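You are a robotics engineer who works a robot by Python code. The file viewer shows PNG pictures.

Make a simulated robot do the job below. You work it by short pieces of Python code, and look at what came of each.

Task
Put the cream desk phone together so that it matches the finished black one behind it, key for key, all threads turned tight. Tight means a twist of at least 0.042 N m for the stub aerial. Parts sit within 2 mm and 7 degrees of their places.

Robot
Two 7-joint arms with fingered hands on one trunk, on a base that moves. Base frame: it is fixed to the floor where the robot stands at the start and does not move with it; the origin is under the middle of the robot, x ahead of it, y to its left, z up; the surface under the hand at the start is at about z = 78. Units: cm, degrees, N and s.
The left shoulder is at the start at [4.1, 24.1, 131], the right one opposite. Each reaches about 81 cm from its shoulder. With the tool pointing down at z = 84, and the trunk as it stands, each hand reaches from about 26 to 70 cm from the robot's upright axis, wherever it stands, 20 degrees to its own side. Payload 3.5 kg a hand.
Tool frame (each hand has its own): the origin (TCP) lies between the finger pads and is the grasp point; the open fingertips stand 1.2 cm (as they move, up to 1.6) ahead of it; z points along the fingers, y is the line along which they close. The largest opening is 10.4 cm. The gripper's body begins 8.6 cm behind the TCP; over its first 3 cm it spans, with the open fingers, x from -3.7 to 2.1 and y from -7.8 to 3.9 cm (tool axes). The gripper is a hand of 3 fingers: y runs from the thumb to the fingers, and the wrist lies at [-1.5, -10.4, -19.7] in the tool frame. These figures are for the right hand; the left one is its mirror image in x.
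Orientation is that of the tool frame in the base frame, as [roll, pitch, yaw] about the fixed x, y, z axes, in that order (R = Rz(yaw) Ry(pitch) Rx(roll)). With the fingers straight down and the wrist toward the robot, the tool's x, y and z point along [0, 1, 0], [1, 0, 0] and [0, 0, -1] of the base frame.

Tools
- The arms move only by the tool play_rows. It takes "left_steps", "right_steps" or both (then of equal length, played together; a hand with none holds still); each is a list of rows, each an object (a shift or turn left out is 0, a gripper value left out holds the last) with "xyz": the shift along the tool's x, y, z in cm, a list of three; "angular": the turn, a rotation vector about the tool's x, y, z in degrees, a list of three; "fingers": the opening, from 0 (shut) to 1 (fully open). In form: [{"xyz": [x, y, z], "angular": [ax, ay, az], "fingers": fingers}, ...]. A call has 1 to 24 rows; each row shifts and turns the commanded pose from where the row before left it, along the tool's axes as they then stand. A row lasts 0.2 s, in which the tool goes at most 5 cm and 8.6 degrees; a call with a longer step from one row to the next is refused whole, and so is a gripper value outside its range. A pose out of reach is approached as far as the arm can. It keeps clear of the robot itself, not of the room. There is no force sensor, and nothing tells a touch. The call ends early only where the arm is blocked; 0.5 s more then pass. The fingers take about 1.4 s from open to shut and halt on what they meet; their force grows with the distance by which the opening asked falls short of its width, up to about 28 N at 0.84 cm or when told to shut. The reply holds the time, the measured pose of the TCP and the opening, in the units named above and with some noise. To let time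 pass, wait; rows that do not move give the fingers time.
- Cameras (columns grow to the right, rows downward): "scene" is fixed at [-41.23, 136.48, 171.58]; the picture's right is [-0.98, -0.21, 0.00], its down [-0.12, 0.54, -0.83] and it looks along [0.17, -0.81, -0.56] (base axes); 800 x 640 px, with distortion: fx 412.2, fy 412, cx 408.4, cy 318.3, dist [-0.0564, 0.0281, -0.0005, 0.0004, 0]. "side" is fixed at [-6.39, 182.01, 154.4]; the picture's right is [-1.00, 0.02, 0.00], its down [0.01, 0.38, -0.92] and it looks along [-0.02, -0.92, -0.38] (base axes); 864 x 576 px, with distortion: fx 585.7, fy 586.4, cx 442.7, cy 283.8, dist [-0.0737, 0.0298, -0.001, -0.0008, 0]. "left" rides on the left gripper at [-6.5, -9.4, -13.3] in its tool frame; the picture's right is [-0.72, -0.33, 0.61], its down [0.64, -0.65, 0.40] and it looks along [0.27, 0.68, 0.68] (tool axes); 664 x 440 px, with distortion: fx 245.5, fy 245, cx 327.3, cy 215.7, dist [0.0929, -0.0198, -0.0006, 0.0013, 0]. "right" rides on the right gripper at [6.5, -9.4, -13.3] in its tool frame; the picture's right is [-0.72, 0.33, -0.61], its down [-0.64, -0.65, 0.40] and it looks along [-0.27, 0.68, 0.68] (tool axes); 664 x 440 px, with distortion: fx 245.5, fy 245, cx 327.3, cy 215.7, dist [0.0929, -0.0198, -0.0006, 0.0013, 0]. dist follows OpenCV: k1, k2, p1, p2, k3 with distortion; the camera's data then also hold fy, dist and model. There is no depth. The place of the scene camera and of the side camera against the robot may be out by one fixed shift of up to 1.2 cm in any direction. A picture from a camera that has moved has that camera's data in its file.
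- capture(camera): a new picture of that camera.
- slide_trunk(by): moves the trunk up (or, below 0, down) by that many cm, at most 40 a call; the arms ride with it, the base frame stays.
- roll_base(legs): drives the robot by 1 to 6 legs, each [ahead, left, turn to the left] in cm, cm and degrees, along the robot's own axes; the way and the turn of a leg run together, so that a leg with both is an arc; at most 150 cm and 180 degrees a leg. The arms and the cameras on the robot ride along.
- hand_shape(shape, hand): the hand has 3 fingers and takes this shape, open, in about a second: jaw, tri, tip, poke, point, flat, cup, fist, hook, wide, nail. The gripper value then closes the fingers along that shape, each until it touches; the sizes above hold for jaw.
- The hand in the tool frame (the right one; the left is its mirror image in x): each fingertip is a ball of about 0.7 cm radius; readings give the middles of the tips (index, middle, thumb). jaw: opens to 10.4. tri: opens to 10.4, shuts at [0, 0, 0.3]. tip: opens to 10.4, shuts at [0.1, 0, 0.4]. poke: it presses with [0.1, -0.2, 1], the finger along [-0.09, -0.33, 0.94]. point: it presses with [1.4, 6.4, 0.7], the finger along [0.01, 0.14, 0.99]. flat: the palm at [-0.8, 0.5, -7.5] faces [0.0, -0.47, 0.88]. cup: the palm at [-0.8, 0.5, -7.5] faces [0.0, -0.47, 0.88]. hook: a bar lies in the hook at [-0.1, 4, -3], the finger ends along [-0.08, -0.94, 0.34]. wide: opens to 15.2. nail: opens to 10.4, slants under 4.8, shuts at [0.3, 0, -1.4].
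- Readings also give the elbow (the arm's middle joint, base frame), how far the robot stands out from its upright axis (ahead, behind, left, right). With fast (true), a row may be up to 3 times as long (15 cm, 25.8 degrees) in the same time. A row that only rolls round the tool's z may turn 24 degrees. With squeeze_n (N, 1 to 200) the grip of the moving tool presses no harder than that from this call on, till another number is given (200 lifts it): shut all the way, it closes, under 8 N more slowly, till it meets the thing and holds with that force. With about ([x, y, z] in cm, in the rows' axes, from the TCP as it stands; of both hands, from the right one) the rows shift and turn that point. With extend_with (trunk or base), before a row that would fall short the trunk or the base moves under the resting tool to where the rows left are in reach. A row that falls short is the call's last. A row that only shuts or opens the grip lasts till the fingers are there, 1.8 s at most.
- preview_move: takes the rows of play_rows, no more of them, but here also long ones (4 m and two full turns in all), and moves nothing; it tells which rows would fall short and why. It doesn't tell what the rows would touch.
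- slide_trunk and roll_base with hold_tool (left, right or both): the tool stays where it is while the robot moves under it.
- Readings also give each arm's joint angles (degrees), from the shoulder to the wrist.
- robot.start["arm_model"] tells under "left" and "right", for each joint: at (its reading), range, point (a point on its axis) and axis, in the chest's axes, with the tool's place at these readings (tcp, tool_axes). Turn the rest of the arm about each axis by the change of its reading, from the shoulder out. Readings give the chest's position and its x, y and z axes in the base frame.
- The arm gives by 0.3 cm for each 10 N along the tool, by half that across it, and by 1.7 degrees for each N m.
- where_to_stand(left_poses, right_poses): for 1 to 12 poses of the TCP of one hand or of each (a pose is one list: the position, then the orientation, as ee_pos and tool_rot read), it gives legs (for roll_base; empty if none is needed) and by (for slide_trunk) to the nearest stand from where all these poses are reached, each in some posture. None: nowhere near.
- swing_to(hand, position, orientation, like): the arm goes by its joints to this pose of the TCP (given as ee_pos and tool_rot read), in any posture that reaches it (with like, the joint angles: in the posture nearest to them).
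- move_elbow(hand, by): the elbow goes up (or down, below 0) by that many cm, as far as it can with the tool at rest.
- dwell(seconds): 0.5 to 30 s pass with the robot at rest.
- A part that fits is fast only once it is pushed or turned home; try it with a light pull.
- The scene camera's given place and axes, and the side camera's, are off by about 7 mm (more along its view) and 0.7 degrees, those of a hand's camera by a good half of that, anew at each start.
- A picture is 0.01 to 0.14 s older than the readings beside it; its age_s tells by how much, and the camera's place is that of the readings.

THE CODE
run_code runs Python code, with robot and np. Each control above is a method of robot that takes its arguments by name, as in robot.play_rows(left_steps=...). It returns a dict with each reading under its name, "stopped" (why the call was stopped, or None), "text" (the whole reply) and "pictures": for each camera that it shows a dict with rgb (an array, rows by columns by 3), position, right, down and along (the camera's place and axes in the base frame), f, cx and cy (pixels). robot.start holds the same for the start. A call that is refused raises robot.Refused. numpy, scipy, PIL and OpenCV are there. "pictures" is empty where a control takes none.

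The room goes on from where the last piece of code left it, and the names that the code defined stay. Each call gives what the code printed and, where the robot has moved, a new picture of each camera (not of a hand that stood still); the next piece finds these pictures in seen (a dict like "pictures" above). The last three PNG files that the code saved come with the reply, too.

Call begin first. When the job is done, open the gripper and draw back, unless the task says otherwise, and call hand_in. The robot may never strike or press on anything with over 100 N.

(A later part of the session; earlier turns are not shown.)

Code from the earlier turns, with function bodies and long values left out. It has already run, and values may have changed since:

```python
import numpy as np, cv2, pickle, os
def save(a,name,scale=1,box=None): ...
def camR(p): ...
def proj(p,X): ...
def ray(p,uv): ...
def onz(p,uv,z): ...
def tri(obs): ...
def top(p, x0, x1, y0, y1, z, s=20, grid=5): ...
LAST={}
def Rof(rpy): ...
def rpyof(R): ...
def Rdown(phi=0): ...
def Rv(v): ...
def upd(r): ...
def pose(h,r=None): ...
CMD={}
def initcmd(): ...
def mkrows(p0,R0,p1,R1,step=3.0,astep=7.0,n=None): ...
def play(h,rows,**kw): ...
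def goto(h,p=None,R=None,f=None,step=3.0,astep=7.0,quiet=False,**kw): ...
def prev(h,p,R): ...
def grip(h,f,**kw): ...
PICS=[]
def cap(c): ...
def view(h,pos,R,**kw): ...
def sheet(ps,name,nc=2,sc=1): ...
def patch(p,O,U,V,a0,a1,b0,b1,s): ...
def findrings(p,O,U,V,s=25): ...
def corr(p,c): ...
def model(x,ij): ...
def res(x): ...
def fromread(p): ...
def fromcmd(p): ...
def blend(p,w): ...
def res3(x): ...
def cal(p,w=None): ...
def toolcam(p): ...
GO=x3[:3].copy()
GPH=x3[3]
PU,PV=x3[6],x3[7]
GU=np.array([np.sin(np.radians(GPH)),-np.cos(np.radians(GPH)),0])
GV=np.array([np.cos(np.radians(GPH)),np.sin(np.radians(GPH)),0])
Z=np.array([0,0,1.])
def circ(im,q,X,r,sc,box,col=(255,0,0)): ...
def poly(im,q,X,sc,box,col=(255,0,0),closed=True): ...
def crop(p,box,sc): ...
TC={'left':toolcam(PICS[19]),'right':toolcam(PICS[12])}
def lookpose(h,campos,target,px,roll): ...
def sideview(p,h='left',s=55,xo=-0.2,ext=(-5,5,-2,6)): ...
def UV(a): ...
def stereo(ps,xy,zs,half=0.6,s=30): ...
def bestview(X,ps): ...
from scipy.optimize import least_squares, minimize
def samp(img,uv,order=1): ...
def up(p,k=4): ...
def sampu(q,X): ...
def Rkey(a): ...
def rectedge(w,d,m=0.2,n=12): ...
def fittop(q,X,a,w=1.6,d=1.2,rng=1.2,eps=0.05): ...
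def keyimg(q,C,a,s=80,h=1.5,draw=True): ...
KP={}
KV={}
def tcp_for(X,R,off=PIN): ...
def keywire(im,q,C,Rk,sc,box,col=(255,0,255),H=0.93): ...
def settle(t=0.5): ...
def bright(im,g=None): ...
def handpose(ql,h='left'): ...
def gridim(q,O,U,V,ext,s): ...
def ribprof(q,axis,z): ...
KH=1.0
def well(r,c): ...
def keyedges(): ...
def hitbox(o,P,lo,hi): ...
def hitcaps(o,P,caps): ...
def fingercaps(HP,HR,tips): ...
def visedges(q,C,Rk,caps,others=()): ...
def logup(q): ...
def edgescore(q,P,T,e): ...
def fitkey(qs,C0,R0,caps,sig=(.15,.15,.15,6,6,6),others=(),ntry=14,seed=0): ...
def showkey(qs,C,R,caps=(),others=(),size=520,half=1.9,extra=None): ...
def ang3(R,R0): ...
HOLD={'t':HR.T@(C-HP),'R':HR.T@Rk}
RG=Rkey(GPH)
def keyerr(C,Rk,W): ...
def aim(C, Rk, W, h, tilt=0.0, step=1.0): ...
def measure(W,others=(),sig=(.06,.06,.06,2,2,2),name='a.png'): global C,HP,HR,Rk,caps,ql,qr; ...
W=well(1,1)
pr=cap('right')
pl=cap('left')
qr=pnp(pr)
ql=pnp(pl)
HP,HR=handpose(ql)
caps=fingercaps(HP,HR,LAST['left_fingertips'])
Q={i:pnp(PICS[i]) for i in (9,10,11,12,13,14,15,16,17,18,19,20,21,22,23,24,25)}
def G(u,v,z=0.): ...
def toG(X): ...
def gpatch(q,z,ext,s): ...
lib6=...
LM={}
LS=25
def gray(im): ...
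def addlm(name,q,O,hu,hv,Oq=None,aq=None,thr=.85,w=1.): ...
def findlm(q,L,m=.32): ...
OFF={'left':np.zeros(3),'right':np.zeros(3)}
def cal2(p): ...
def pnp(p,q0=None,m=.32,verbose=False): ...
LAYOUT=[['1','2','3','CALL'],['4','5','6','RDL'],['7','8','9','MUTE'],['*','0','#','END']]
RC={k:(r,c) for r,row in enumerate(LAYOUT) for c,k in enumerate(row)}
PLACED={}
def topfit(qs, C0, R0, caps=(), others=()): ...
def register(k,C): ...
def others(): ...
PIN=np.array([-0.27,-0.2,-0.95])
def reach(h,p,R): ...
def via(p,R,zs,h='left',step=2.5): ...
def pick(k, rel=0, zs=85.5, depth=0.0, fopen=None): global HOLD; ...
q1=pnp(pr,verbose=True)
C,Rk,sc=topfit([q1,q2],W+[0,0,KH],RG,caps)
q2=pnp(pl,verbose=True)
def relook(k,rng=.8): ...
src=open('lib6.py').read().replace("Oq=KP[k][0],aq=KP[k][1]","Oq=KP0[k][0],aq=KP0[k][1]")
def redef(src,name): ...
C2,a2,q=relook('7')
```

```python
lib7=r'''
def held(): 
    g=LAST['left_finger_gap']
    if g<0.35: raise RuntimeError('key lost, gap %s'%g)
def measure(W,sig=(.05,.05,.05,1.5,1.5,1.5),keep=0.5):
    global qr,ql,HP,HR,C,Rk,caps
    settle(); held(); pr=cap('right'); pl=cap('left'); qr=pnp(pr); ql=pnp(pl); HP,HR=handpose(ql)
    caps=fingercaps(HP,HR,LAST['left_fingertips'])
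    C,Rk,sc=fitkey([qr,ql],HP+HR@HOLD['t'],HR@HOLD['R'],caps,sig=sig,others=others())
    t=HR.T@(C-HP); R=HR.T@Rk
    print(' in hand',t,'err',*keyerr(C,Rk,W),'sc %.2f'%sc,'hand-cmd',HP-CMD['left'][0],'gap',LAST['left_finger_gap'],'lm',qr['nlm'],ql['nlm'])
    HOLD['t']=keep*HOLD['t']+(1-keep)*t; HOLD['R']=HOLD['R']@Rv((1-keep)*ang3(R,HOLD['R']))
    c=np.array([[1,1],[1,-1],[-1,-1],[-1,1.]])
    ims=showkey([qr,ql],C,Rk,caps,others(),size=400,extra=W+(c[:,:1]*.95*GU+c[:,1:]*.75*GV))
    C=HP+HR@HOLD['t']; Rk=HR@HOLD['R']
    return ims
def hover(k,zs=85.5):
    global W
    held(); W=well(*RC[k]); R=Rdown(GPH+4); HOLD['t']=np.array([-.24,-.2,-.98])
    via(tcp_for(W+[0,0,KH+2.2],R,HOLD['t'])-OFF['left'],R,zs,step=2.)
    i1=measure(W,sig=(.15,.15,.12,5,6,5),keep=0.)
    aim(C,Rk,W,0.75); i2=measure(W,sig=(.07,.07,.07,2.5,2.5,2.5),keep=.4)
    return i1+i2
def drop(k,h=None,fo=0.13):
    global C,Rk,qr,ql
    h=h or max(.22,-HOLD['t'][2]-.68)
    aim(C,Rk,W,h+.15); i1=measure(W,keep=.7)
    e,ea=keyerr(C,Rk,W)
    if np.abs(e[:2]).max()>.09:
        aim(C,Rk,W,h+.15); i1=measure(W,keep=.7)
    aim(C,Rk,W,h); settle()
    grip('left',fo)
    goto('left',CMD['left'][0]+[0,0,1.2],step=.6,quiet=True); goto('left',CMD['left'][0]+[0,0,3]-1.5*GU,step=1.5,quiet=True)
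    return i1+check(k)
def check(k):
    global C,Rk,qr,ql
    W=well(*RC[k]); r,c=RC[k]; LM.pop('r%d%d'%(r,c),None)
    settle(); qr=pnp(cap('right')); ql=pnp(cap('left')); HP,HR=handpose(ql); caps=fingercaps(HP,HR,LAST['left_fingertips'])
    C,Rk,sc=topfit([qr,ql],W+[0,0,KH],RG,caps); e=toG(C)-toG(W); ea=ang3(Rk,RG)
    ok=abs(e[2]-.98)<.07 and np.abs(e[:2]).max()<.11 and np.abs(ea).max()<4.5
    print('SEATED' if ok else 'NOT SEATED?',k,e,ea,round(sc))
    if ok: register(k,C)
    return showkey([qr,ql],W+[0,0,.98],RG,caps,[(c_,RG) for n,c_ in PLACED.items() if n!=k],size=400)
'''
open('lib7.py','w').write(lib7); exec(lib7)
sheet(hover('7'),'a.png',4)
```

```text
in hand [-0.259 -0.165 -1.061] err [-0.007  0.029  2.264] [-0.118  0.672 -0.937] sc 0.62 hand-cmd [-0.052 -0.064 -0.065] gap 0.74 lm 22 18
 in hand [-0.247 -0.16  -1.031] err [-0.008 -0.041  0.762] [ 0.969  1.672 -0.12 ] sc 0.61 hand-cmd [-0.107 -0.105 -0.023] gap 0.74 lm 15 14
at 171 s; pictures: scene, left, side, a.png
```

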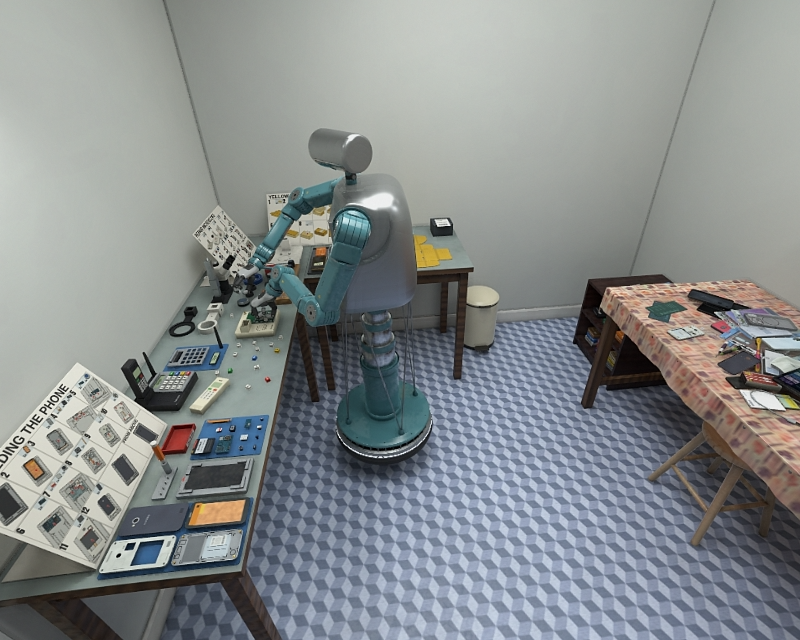

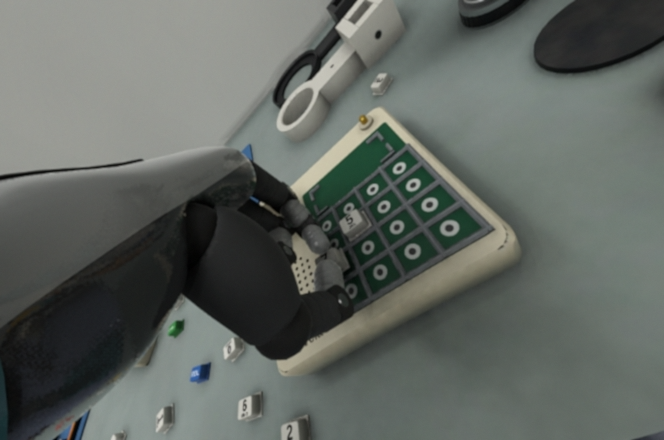

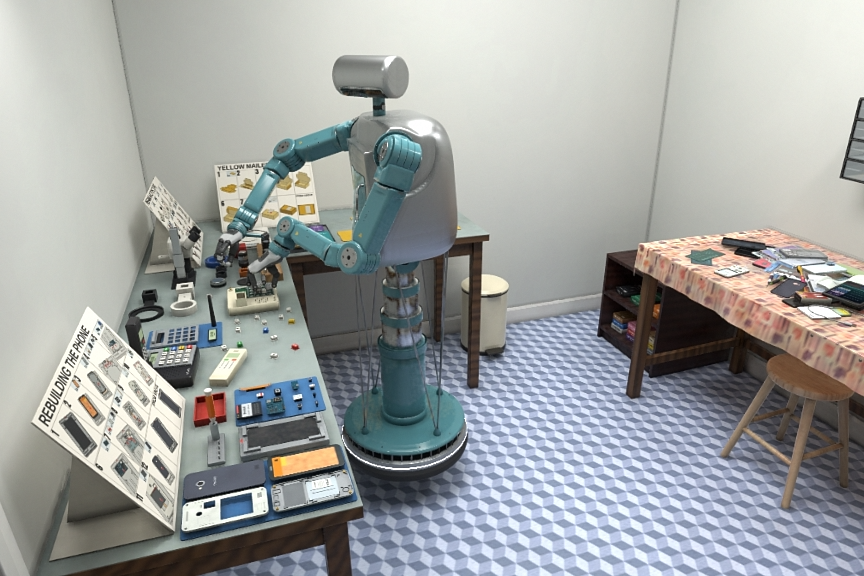

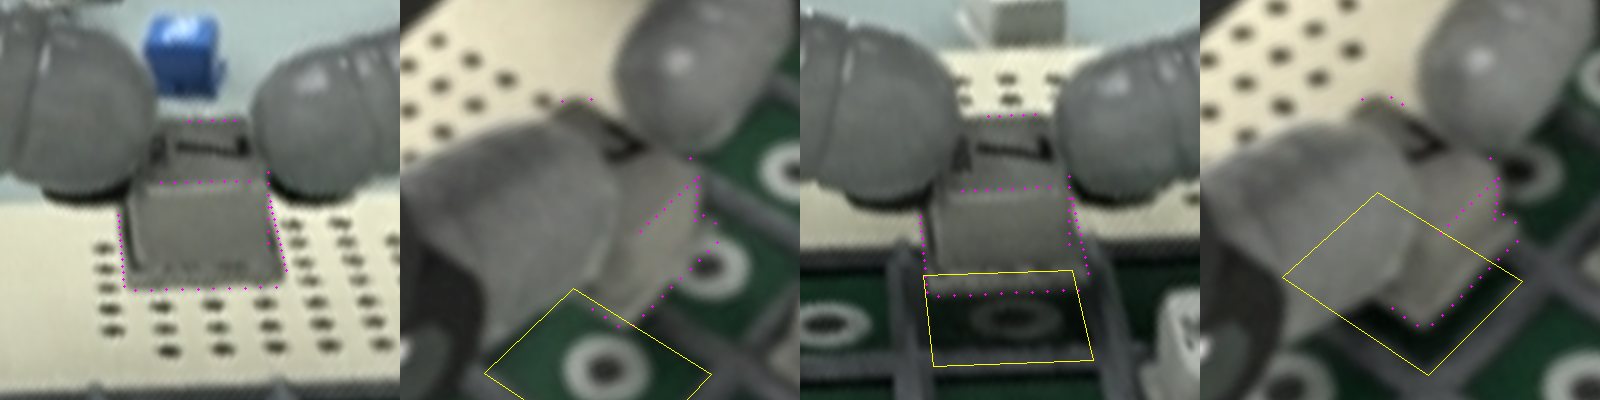

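```python
sheet(drop('7'),'a.png',4)
sheet(pick('1',depth=.16),'b.png',3)
```

```text
in hand [-0.267 -0.167 -1.049] err [0.04  0.035 0.546] [0.053 1.707 0.086] sc 0.63 hand-cmd [-0.053 -0.122  0.004] gap 0.74 lm 15 13
SEATED 7 [ 0.016 -0.013  0.992] [0.719 1.036 0.205] 110
1 seen [-0.049  0.133  0.   ] -3.7 44
read-cmd [-0.021 -0.105  0.15 ] gap 0.58 0.57 [[-0.38, 0.89, -1.28], [0.77, -0.37, -5.71], [-0.33, -1.38, -1.54]]
at 186 s; pictures: scene, left, side, a.png, b.png
```

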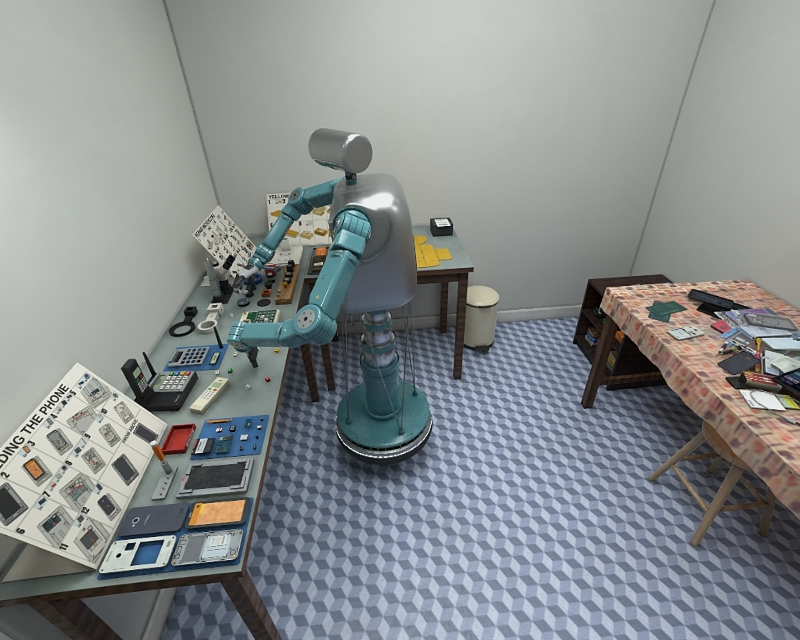

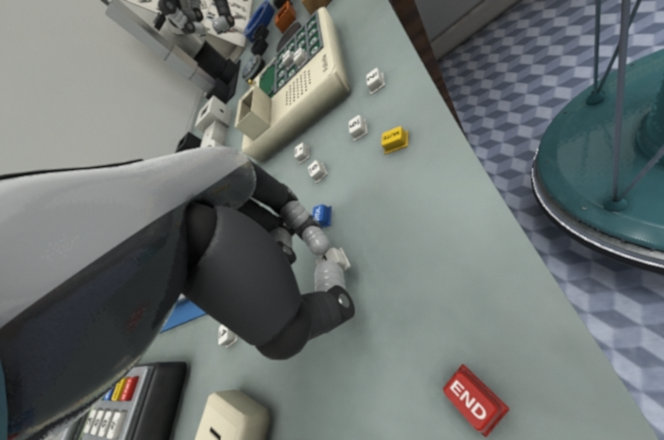

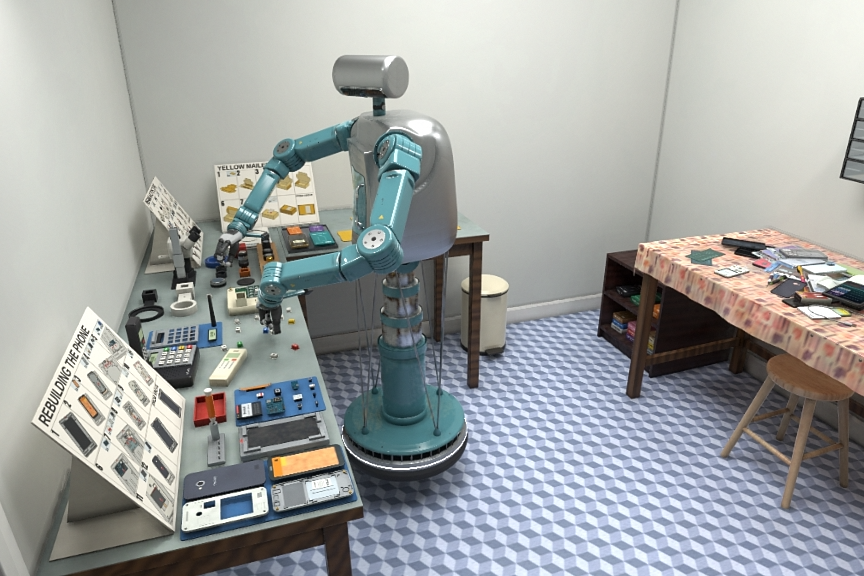

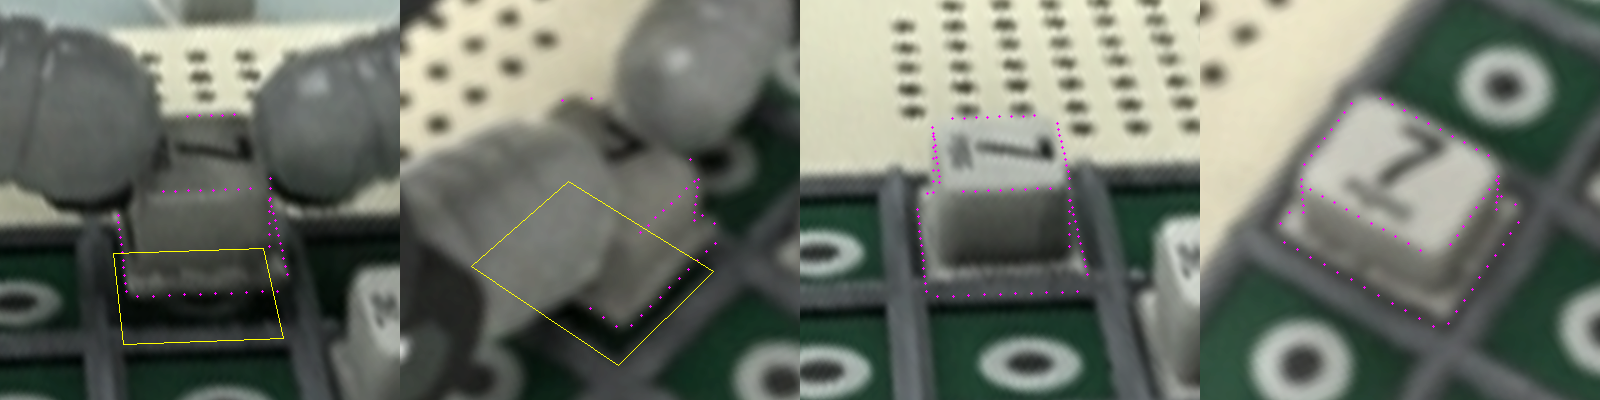

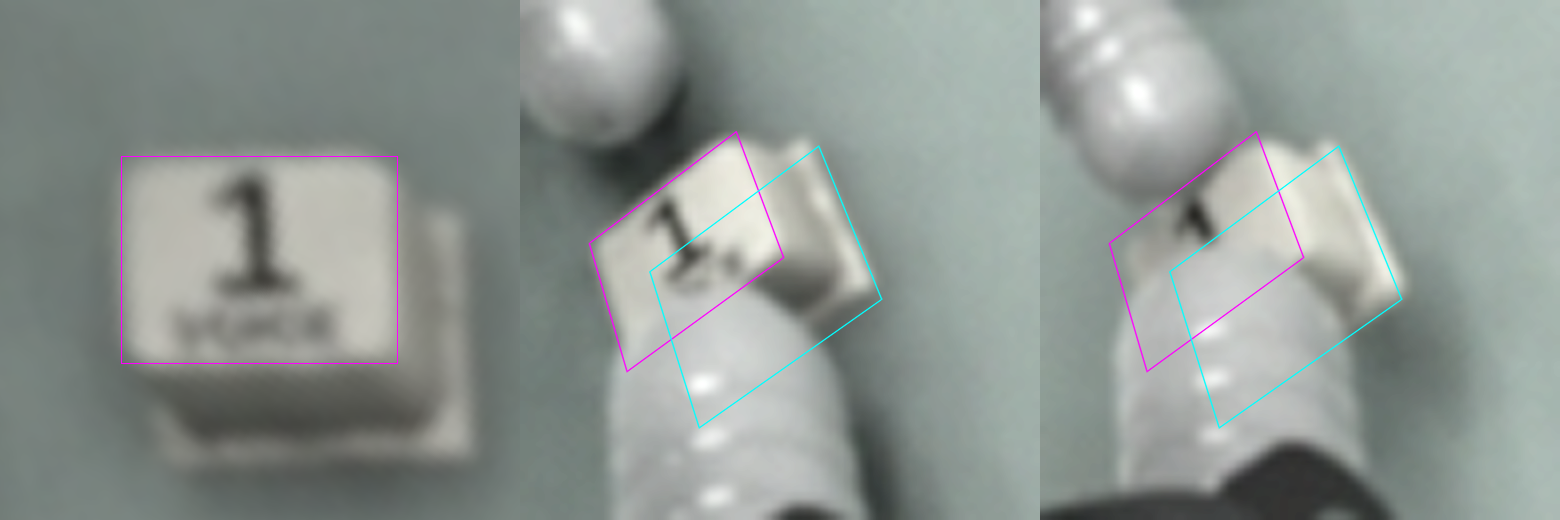

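```python
goto('left',[37,33,81.3],Rdown(20),step=1.5,quiet=True)
sheet(hover('1',zs=83.8),'a.png',4)
save(gridim(qr,G(-5.2,4,0),GV,Z,(-4,5,-0.5,6),110),'b.png')
```

```text
in hand [-0.29  -0.308 -0.979] err [ 0.021 -0.012  2.276] [ 7.195  2.321 -0.373] sc 0.54 hand-cmd [-0.067 -0.089  0.021] gap 0.52 lm 23 22
 in hand [-0.336 -0.366 -0.994] err [-0.    -0.064  0.684] [ 7.321  4.367 -0.495] sc 0.61 hand-cmd [-0.086 -0.078 -0.063] gap 0.52 lm 17 18
at 195 s; pictures: scene, left, side, a.png, b.png
```

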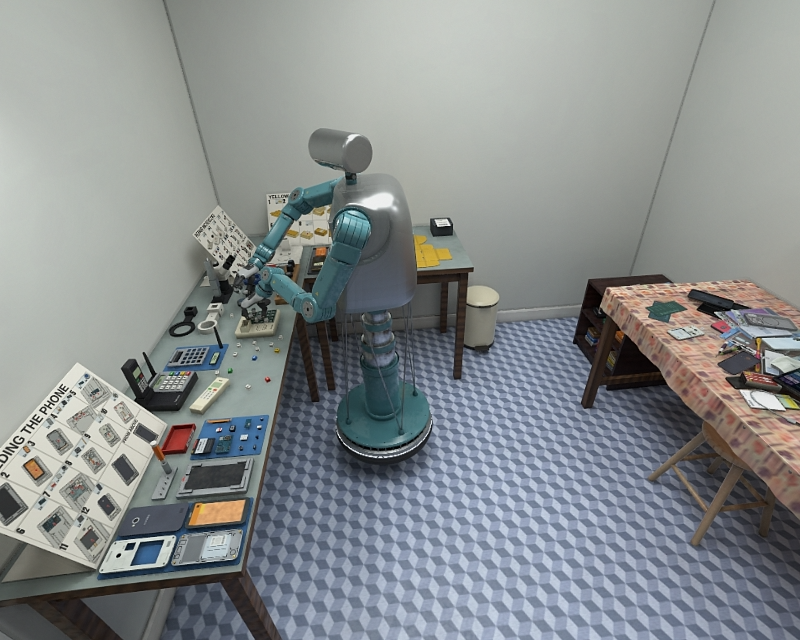

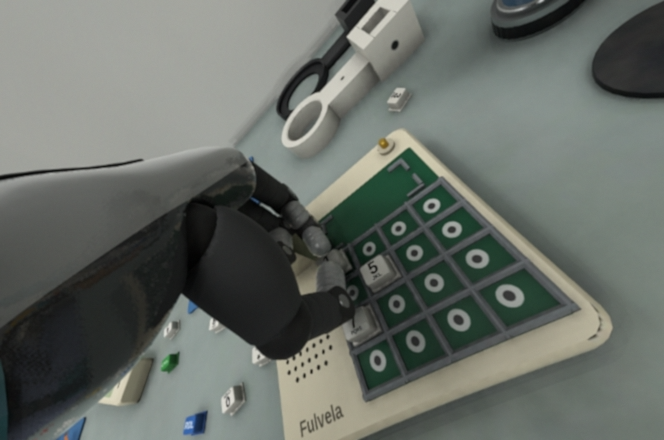

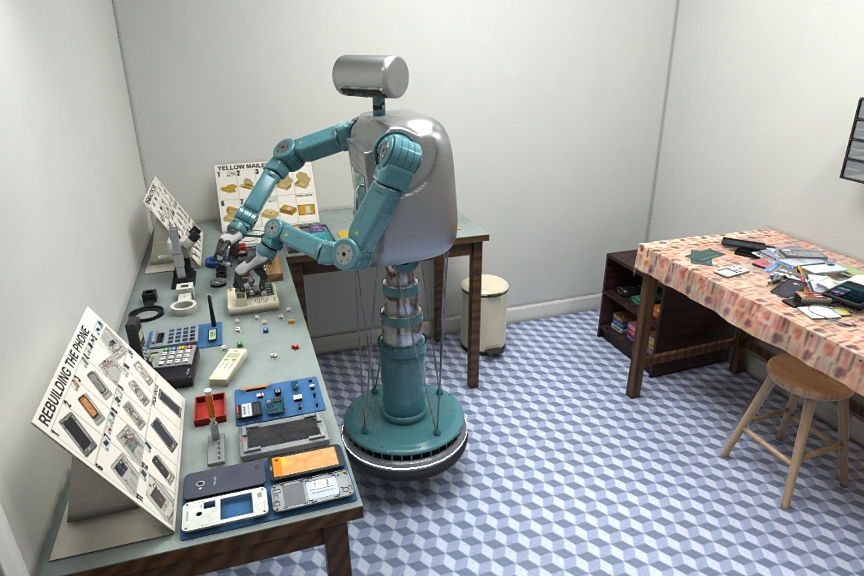

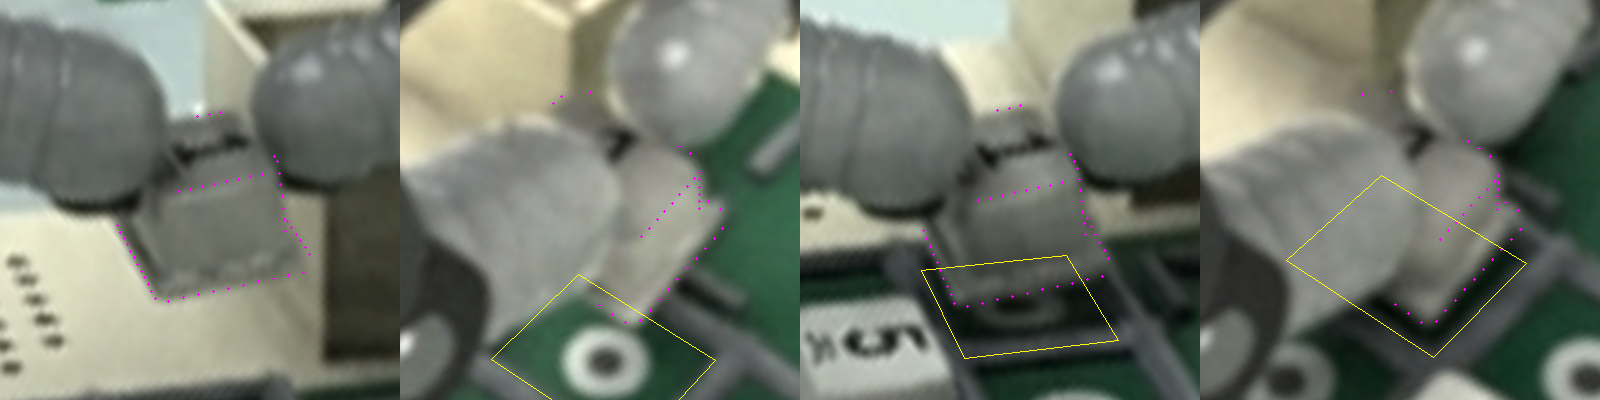

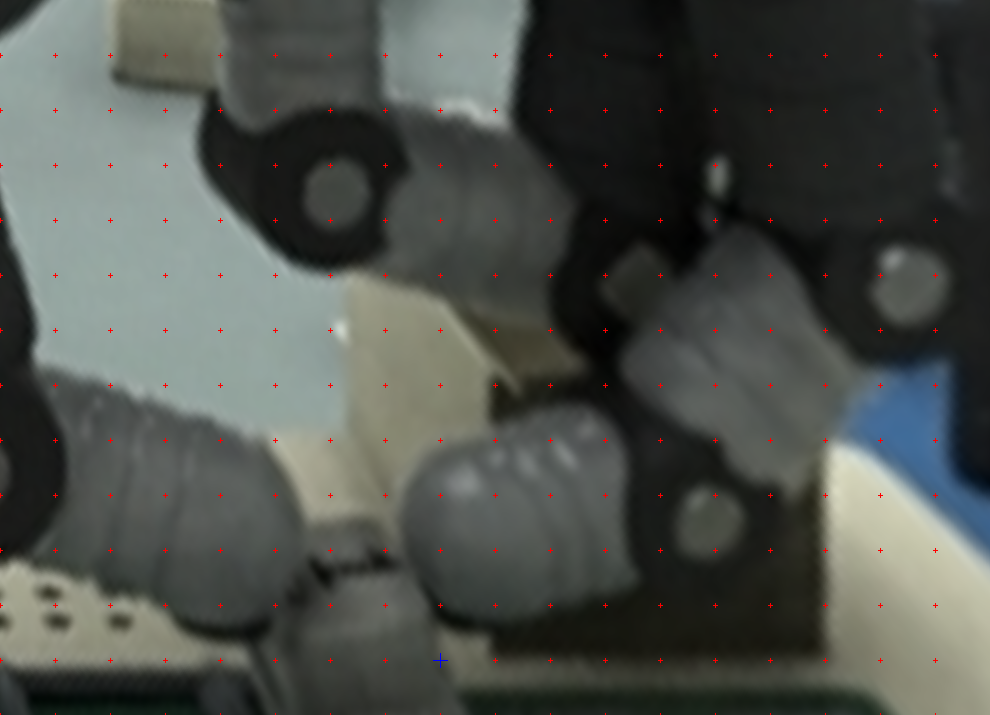

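```python
aim(C,Rk,W,0.6,tilt=.4); i1=measure(W)
sheet(i1+drop('1',h=.25),'a.png',3)
```

```text
in hand [-0.377 -0.333 -0.98 ] err [0.015 0.024 0.599] [3.884 4.127 2.783] sc 0.60 hand-cmd [-0.072 -0.07  -0.051] gap 0.55 lm 18 18
 in hand [-0.352 -0.322 -0.946] err [-0.018  0.026  0.399] [3.888 4.286 3.76 ] sc 0.62 hand-cmd [-0.057 -0.063 -0.015] gap 0.55 lm 18 17
NOT SEATED? 1 [-0.1   -0.005  1.054] [ 1.438  3.319 -3.018] 108
at 202 s; pictures: scene, left, side, a.png
```

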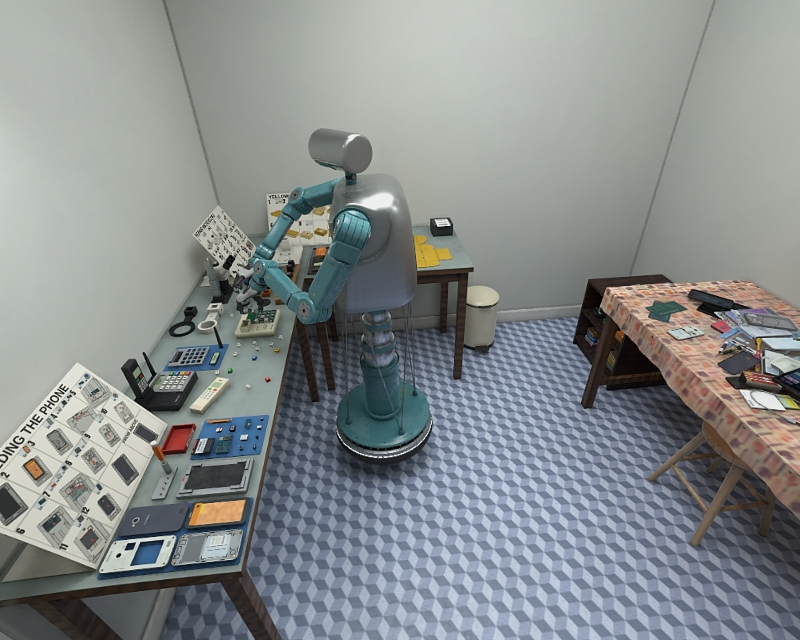

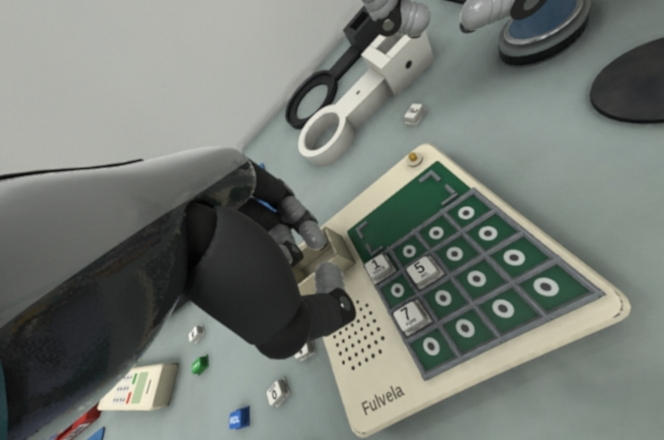

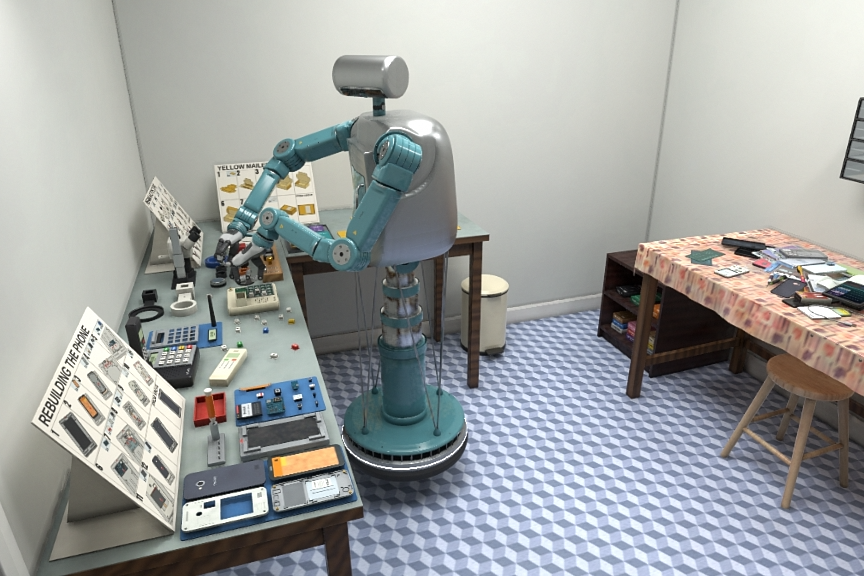

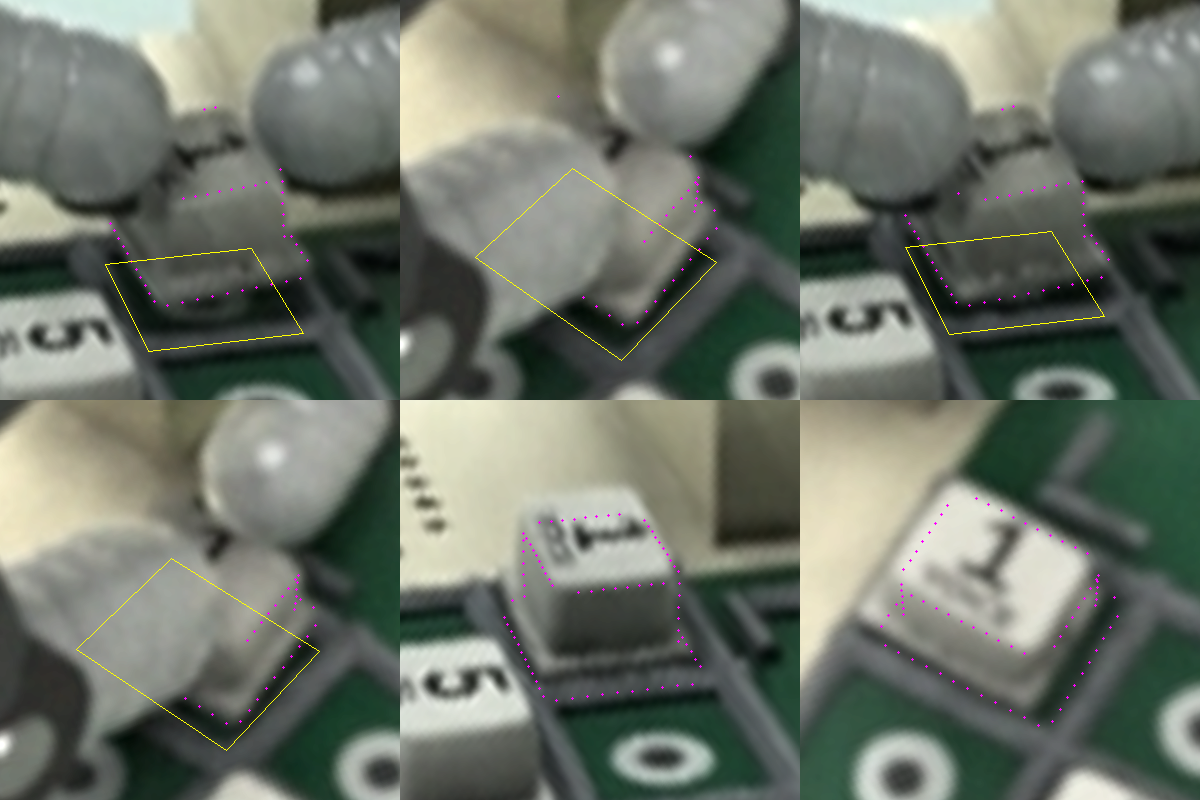

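```python
HP,HR=handpose(ql); caps=fingercaps(HP,HR,LAST['left_fingertips'])
C,Rk,sc=topfit([qr,ql],W+[0,0,1.08]-.12*GU,RG@Rv([0,5,-3]),caps); print(toG(C)-toG(W),keyerr(C,Rk,W),sc)
i1=showkey([qr,ql],C,Rk,caps,others(),size=500)
C2,Rk2,sc=fitkey([qr,ql],C,Rk,caps,sig=(.06,.06,.06,3,3,3),others=others()); print(toG(C2)-toG(W),keyerr(C2,Rk2,W),sc)
sheet(i1+showkey([qr,ql],C2,Rk2,caps,others(),size=500),'a.png')
```

```text
[-0.061 -0.053  1.15 ] (array([-0.209, -0.049,  0.161]), array([ 0.198,  8.552, -0.633])) 109.41257273159023
[-0.064 -0.024  1.141] (array([-0.204,  0.013,  0.152]), array([2.162, 8.026, 0.678])) 0.5728720009313016
at 202 s; pictures: a.png
```

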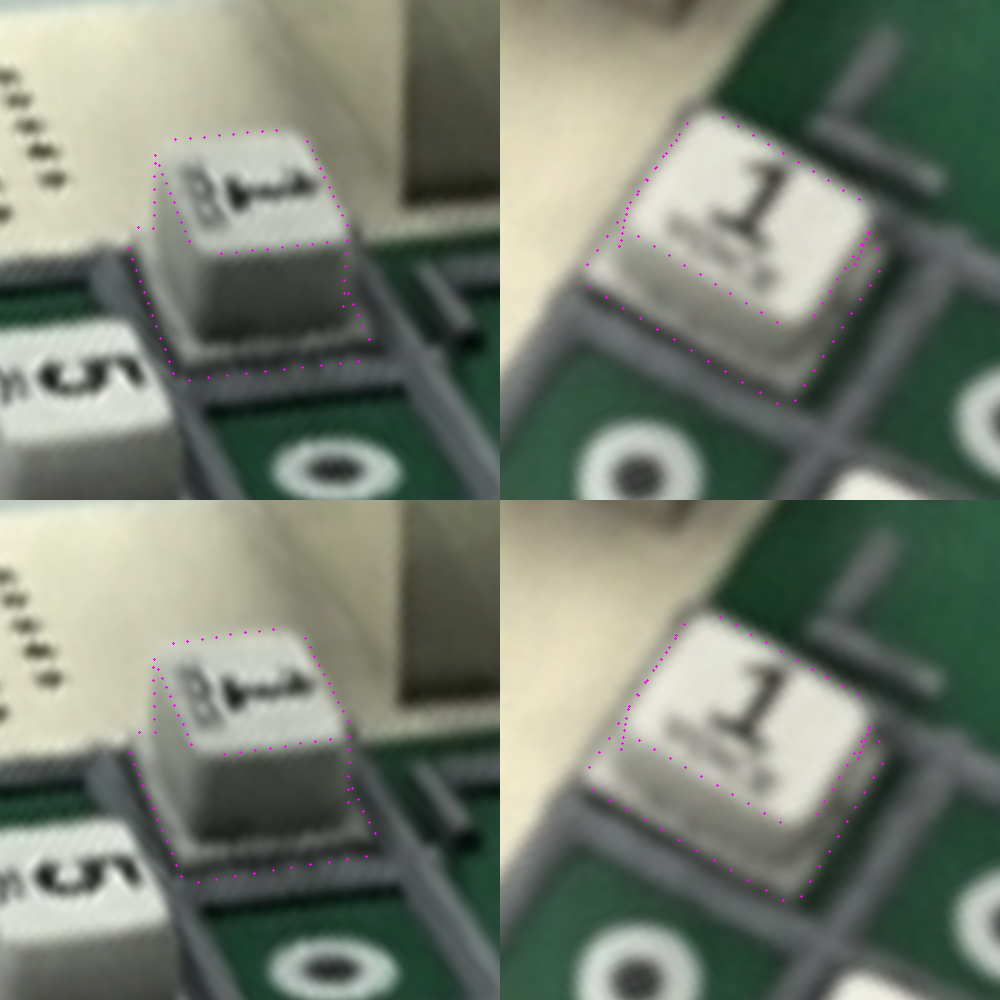

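```python
def servo(T,R,n=2,step=1.):
    # bring the measured hand (by landmarks) to T
    global HP,HR,ql
    for i in range(n):
        settle(); ql=pnp(cap('left')); HP,HR=handpose(ql); e=T-HP
        print('  servo',e)
        if np.abs(e).max()<.035: break
        goto('left',CMD['left'][0]+e,R,step=step,quiet=True)
grip('left',0.17)
R=Rdown(GPH+2); T=tcp_for((C+C2)/2,R,np.array([-.27,-.18,-1.05]))
goto('left',T+[0,0,1.5]+[.07,.08,.04],R,step=1.5,quiet=True); goto('left',T+[.07,.08,.04],R,step=.6,quiet=True); servo(T,R,1)
r=grip('left',0,squeeze_n=5); print(r['left_finger_gap'])
HOLD={'t':np.array([-.27,-.2,-1.05]),'R':R.T@Rk2}
i1=measure(W,sig=(.08,.08,.08,3,3,3),keep=0)
goto('left',CMD['left'][0]+.22*GU+[0,0,.02],quiet=True); i2=measure(W,sig=(.06,.06,.06,3,3,3),keep=0)
sheet(i1+i2,'a.png',4)
```

```text
servo [-0.022  0.095 -0.141]
0.74
 in hand [-0.248 -0.23  -0.961] err [-0.068  0.009  0.188] [1.309 7.167 3.138] sc 0.54 hand-cmd [ 0.071 -0.283  0.225] gap 0.71 lm 17 17
Traceback (most recent call last):
  File "code41", line 16, in <module>
    goto('left',CMD['left'][0]+.22*GU+[0,0,.02],quiet=True); i2=measure(W,sig=(.06,.06,.06,3,3,3),keep=0)
                                                                ~~~~~~~^^^^^^^^^^^^^^^^^^^^^^^^^^^^^^^^^^
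RuntimeError: key lost, gap 0.34
at 208 s; pictures: scene, left, side
```

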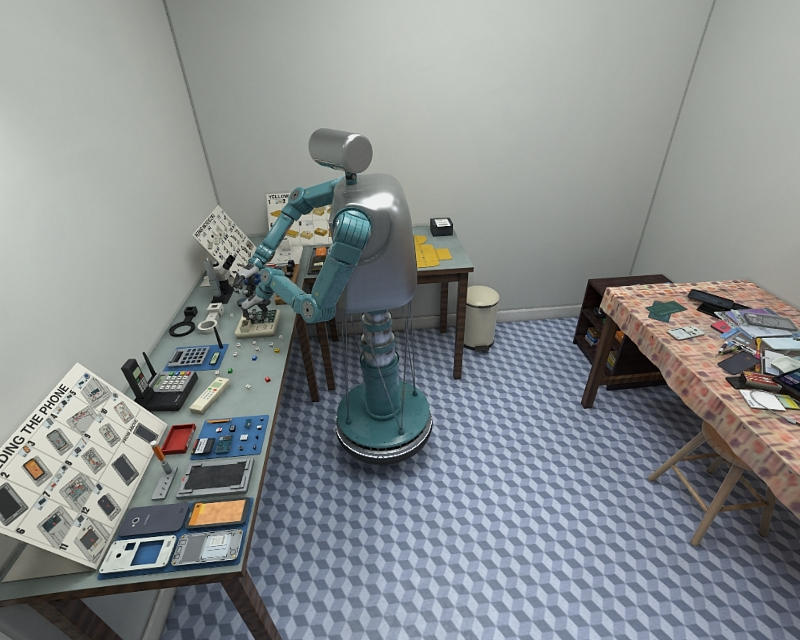

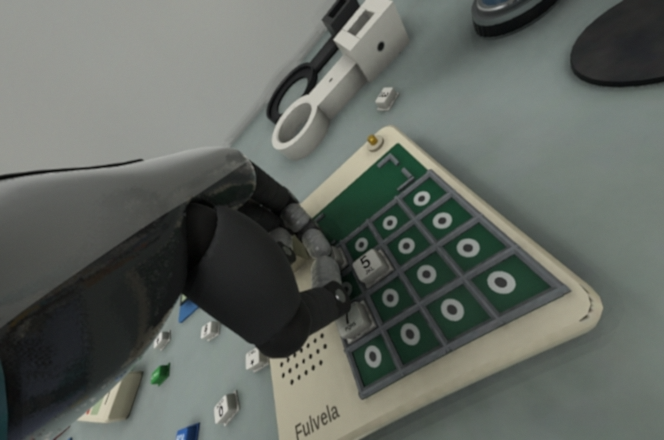

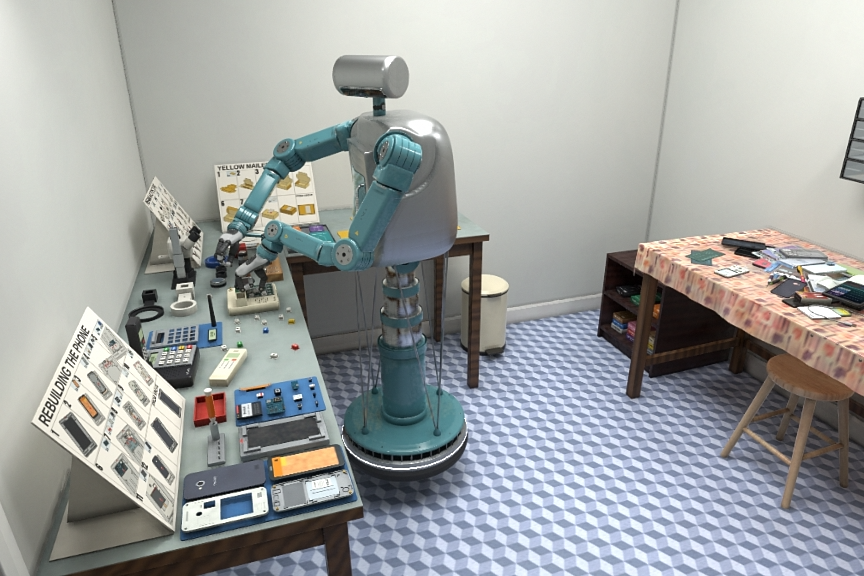

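```python
qr=pnp(cap('right')); ql=pnp(cap('left')); HP,HR=handpose(ql); print(HP-CMD['left'][0],LAST['left_fingertips'],toG(HP))
save(gridim(qr,G(-4.2,4,0),GV,Z,(-4,5,-0.5,6),110),'b.png')
goto('left',CMD['left'][0]+[0,0,0.5],quiet=True); print(LAST['left_finger_gap']); qq=pnp(cap('right'))
save(gridim(qq,G(-4.2,4,0),GV,Z,(-4,5,-0.5,6),110),'c.png')
```

```text
[-0.156 -0.184  0.118] [[-0.43, 0.43, -1.59], [0.94, -0.37, -5.68], [-0.25, -1.14, -1.49]] [-3.539  2.812  0.133]
0.05
at 209 s; pictures: scene, left, side, b.png, c.png
```

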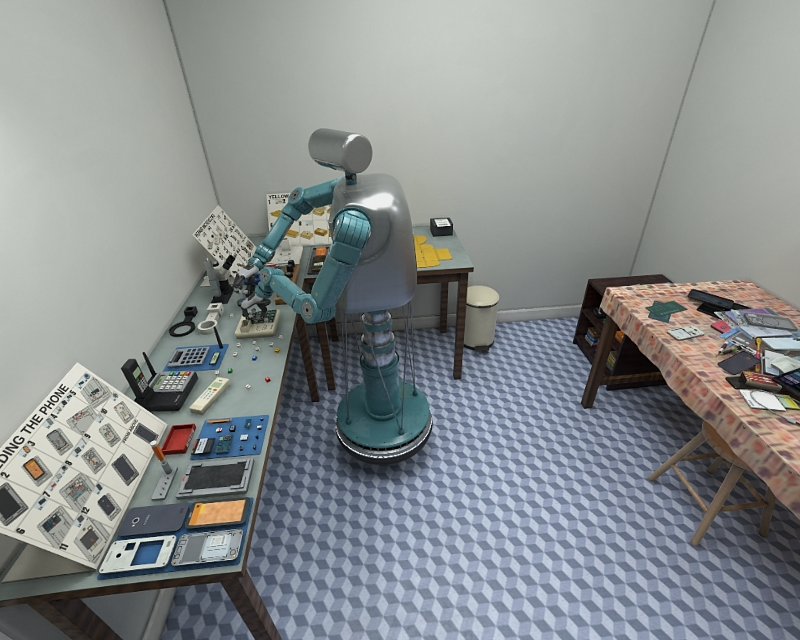

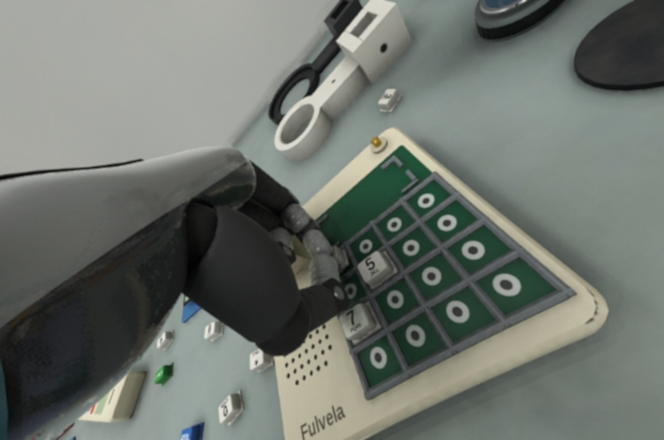

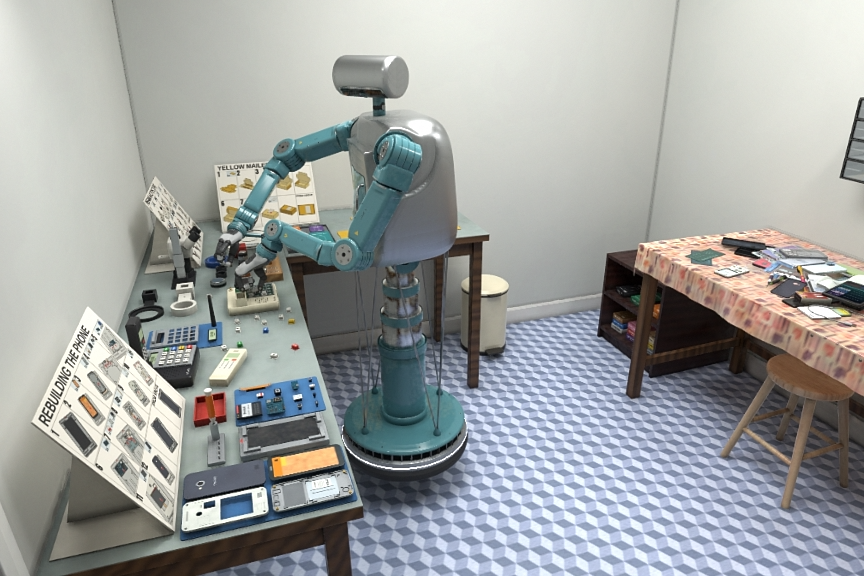

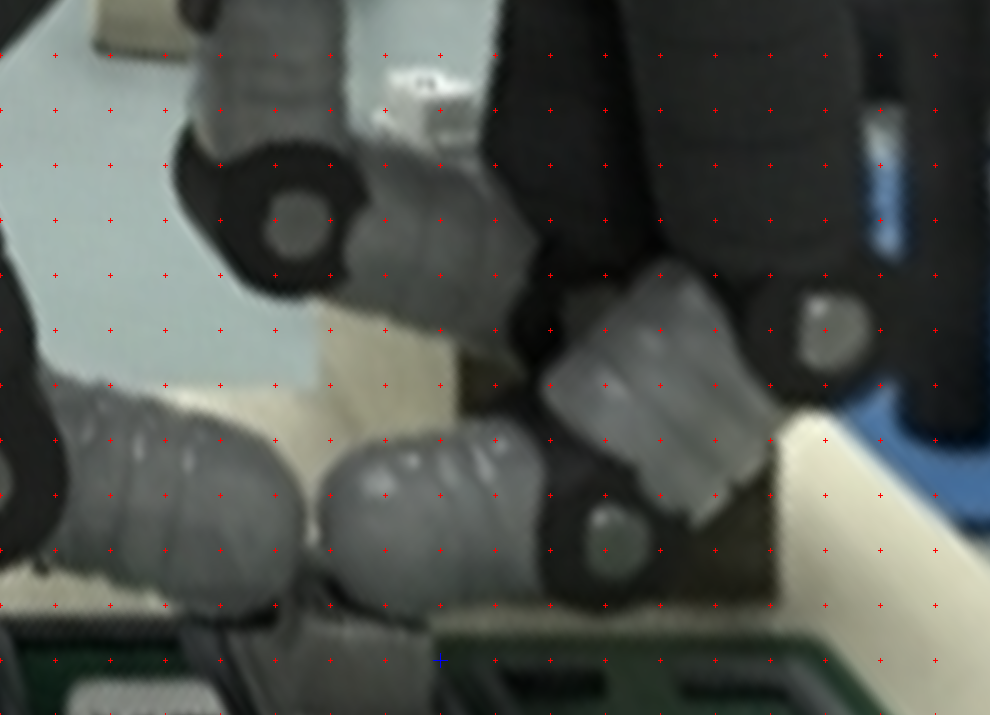

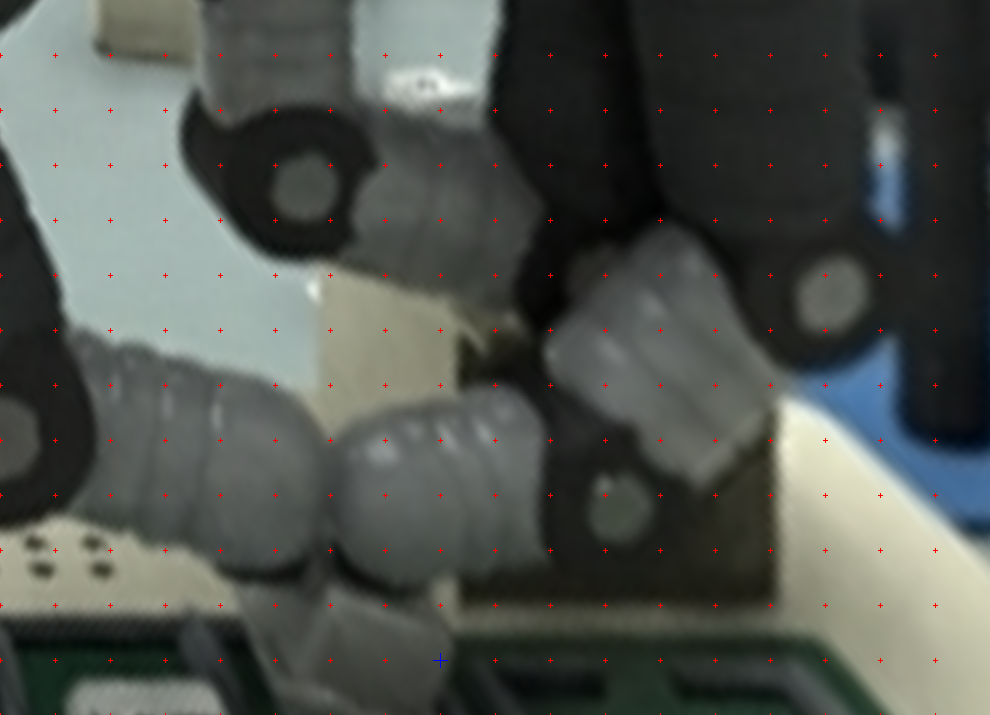

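```python
goto('left',CMD['left'][0]+[0,0,-0.15],quiet=True)
r=grip('left',0.15); settle(); qq=pnp(cap('right'))
save(gridim(qq,G(-2.6,3,0),GV,Z,(-3,3,-1,3),150),'b.png')
print(LAST['left_finger_gap'])
```

```text
1.55
at 212 s; pictures: scene, left, side, b.png
```

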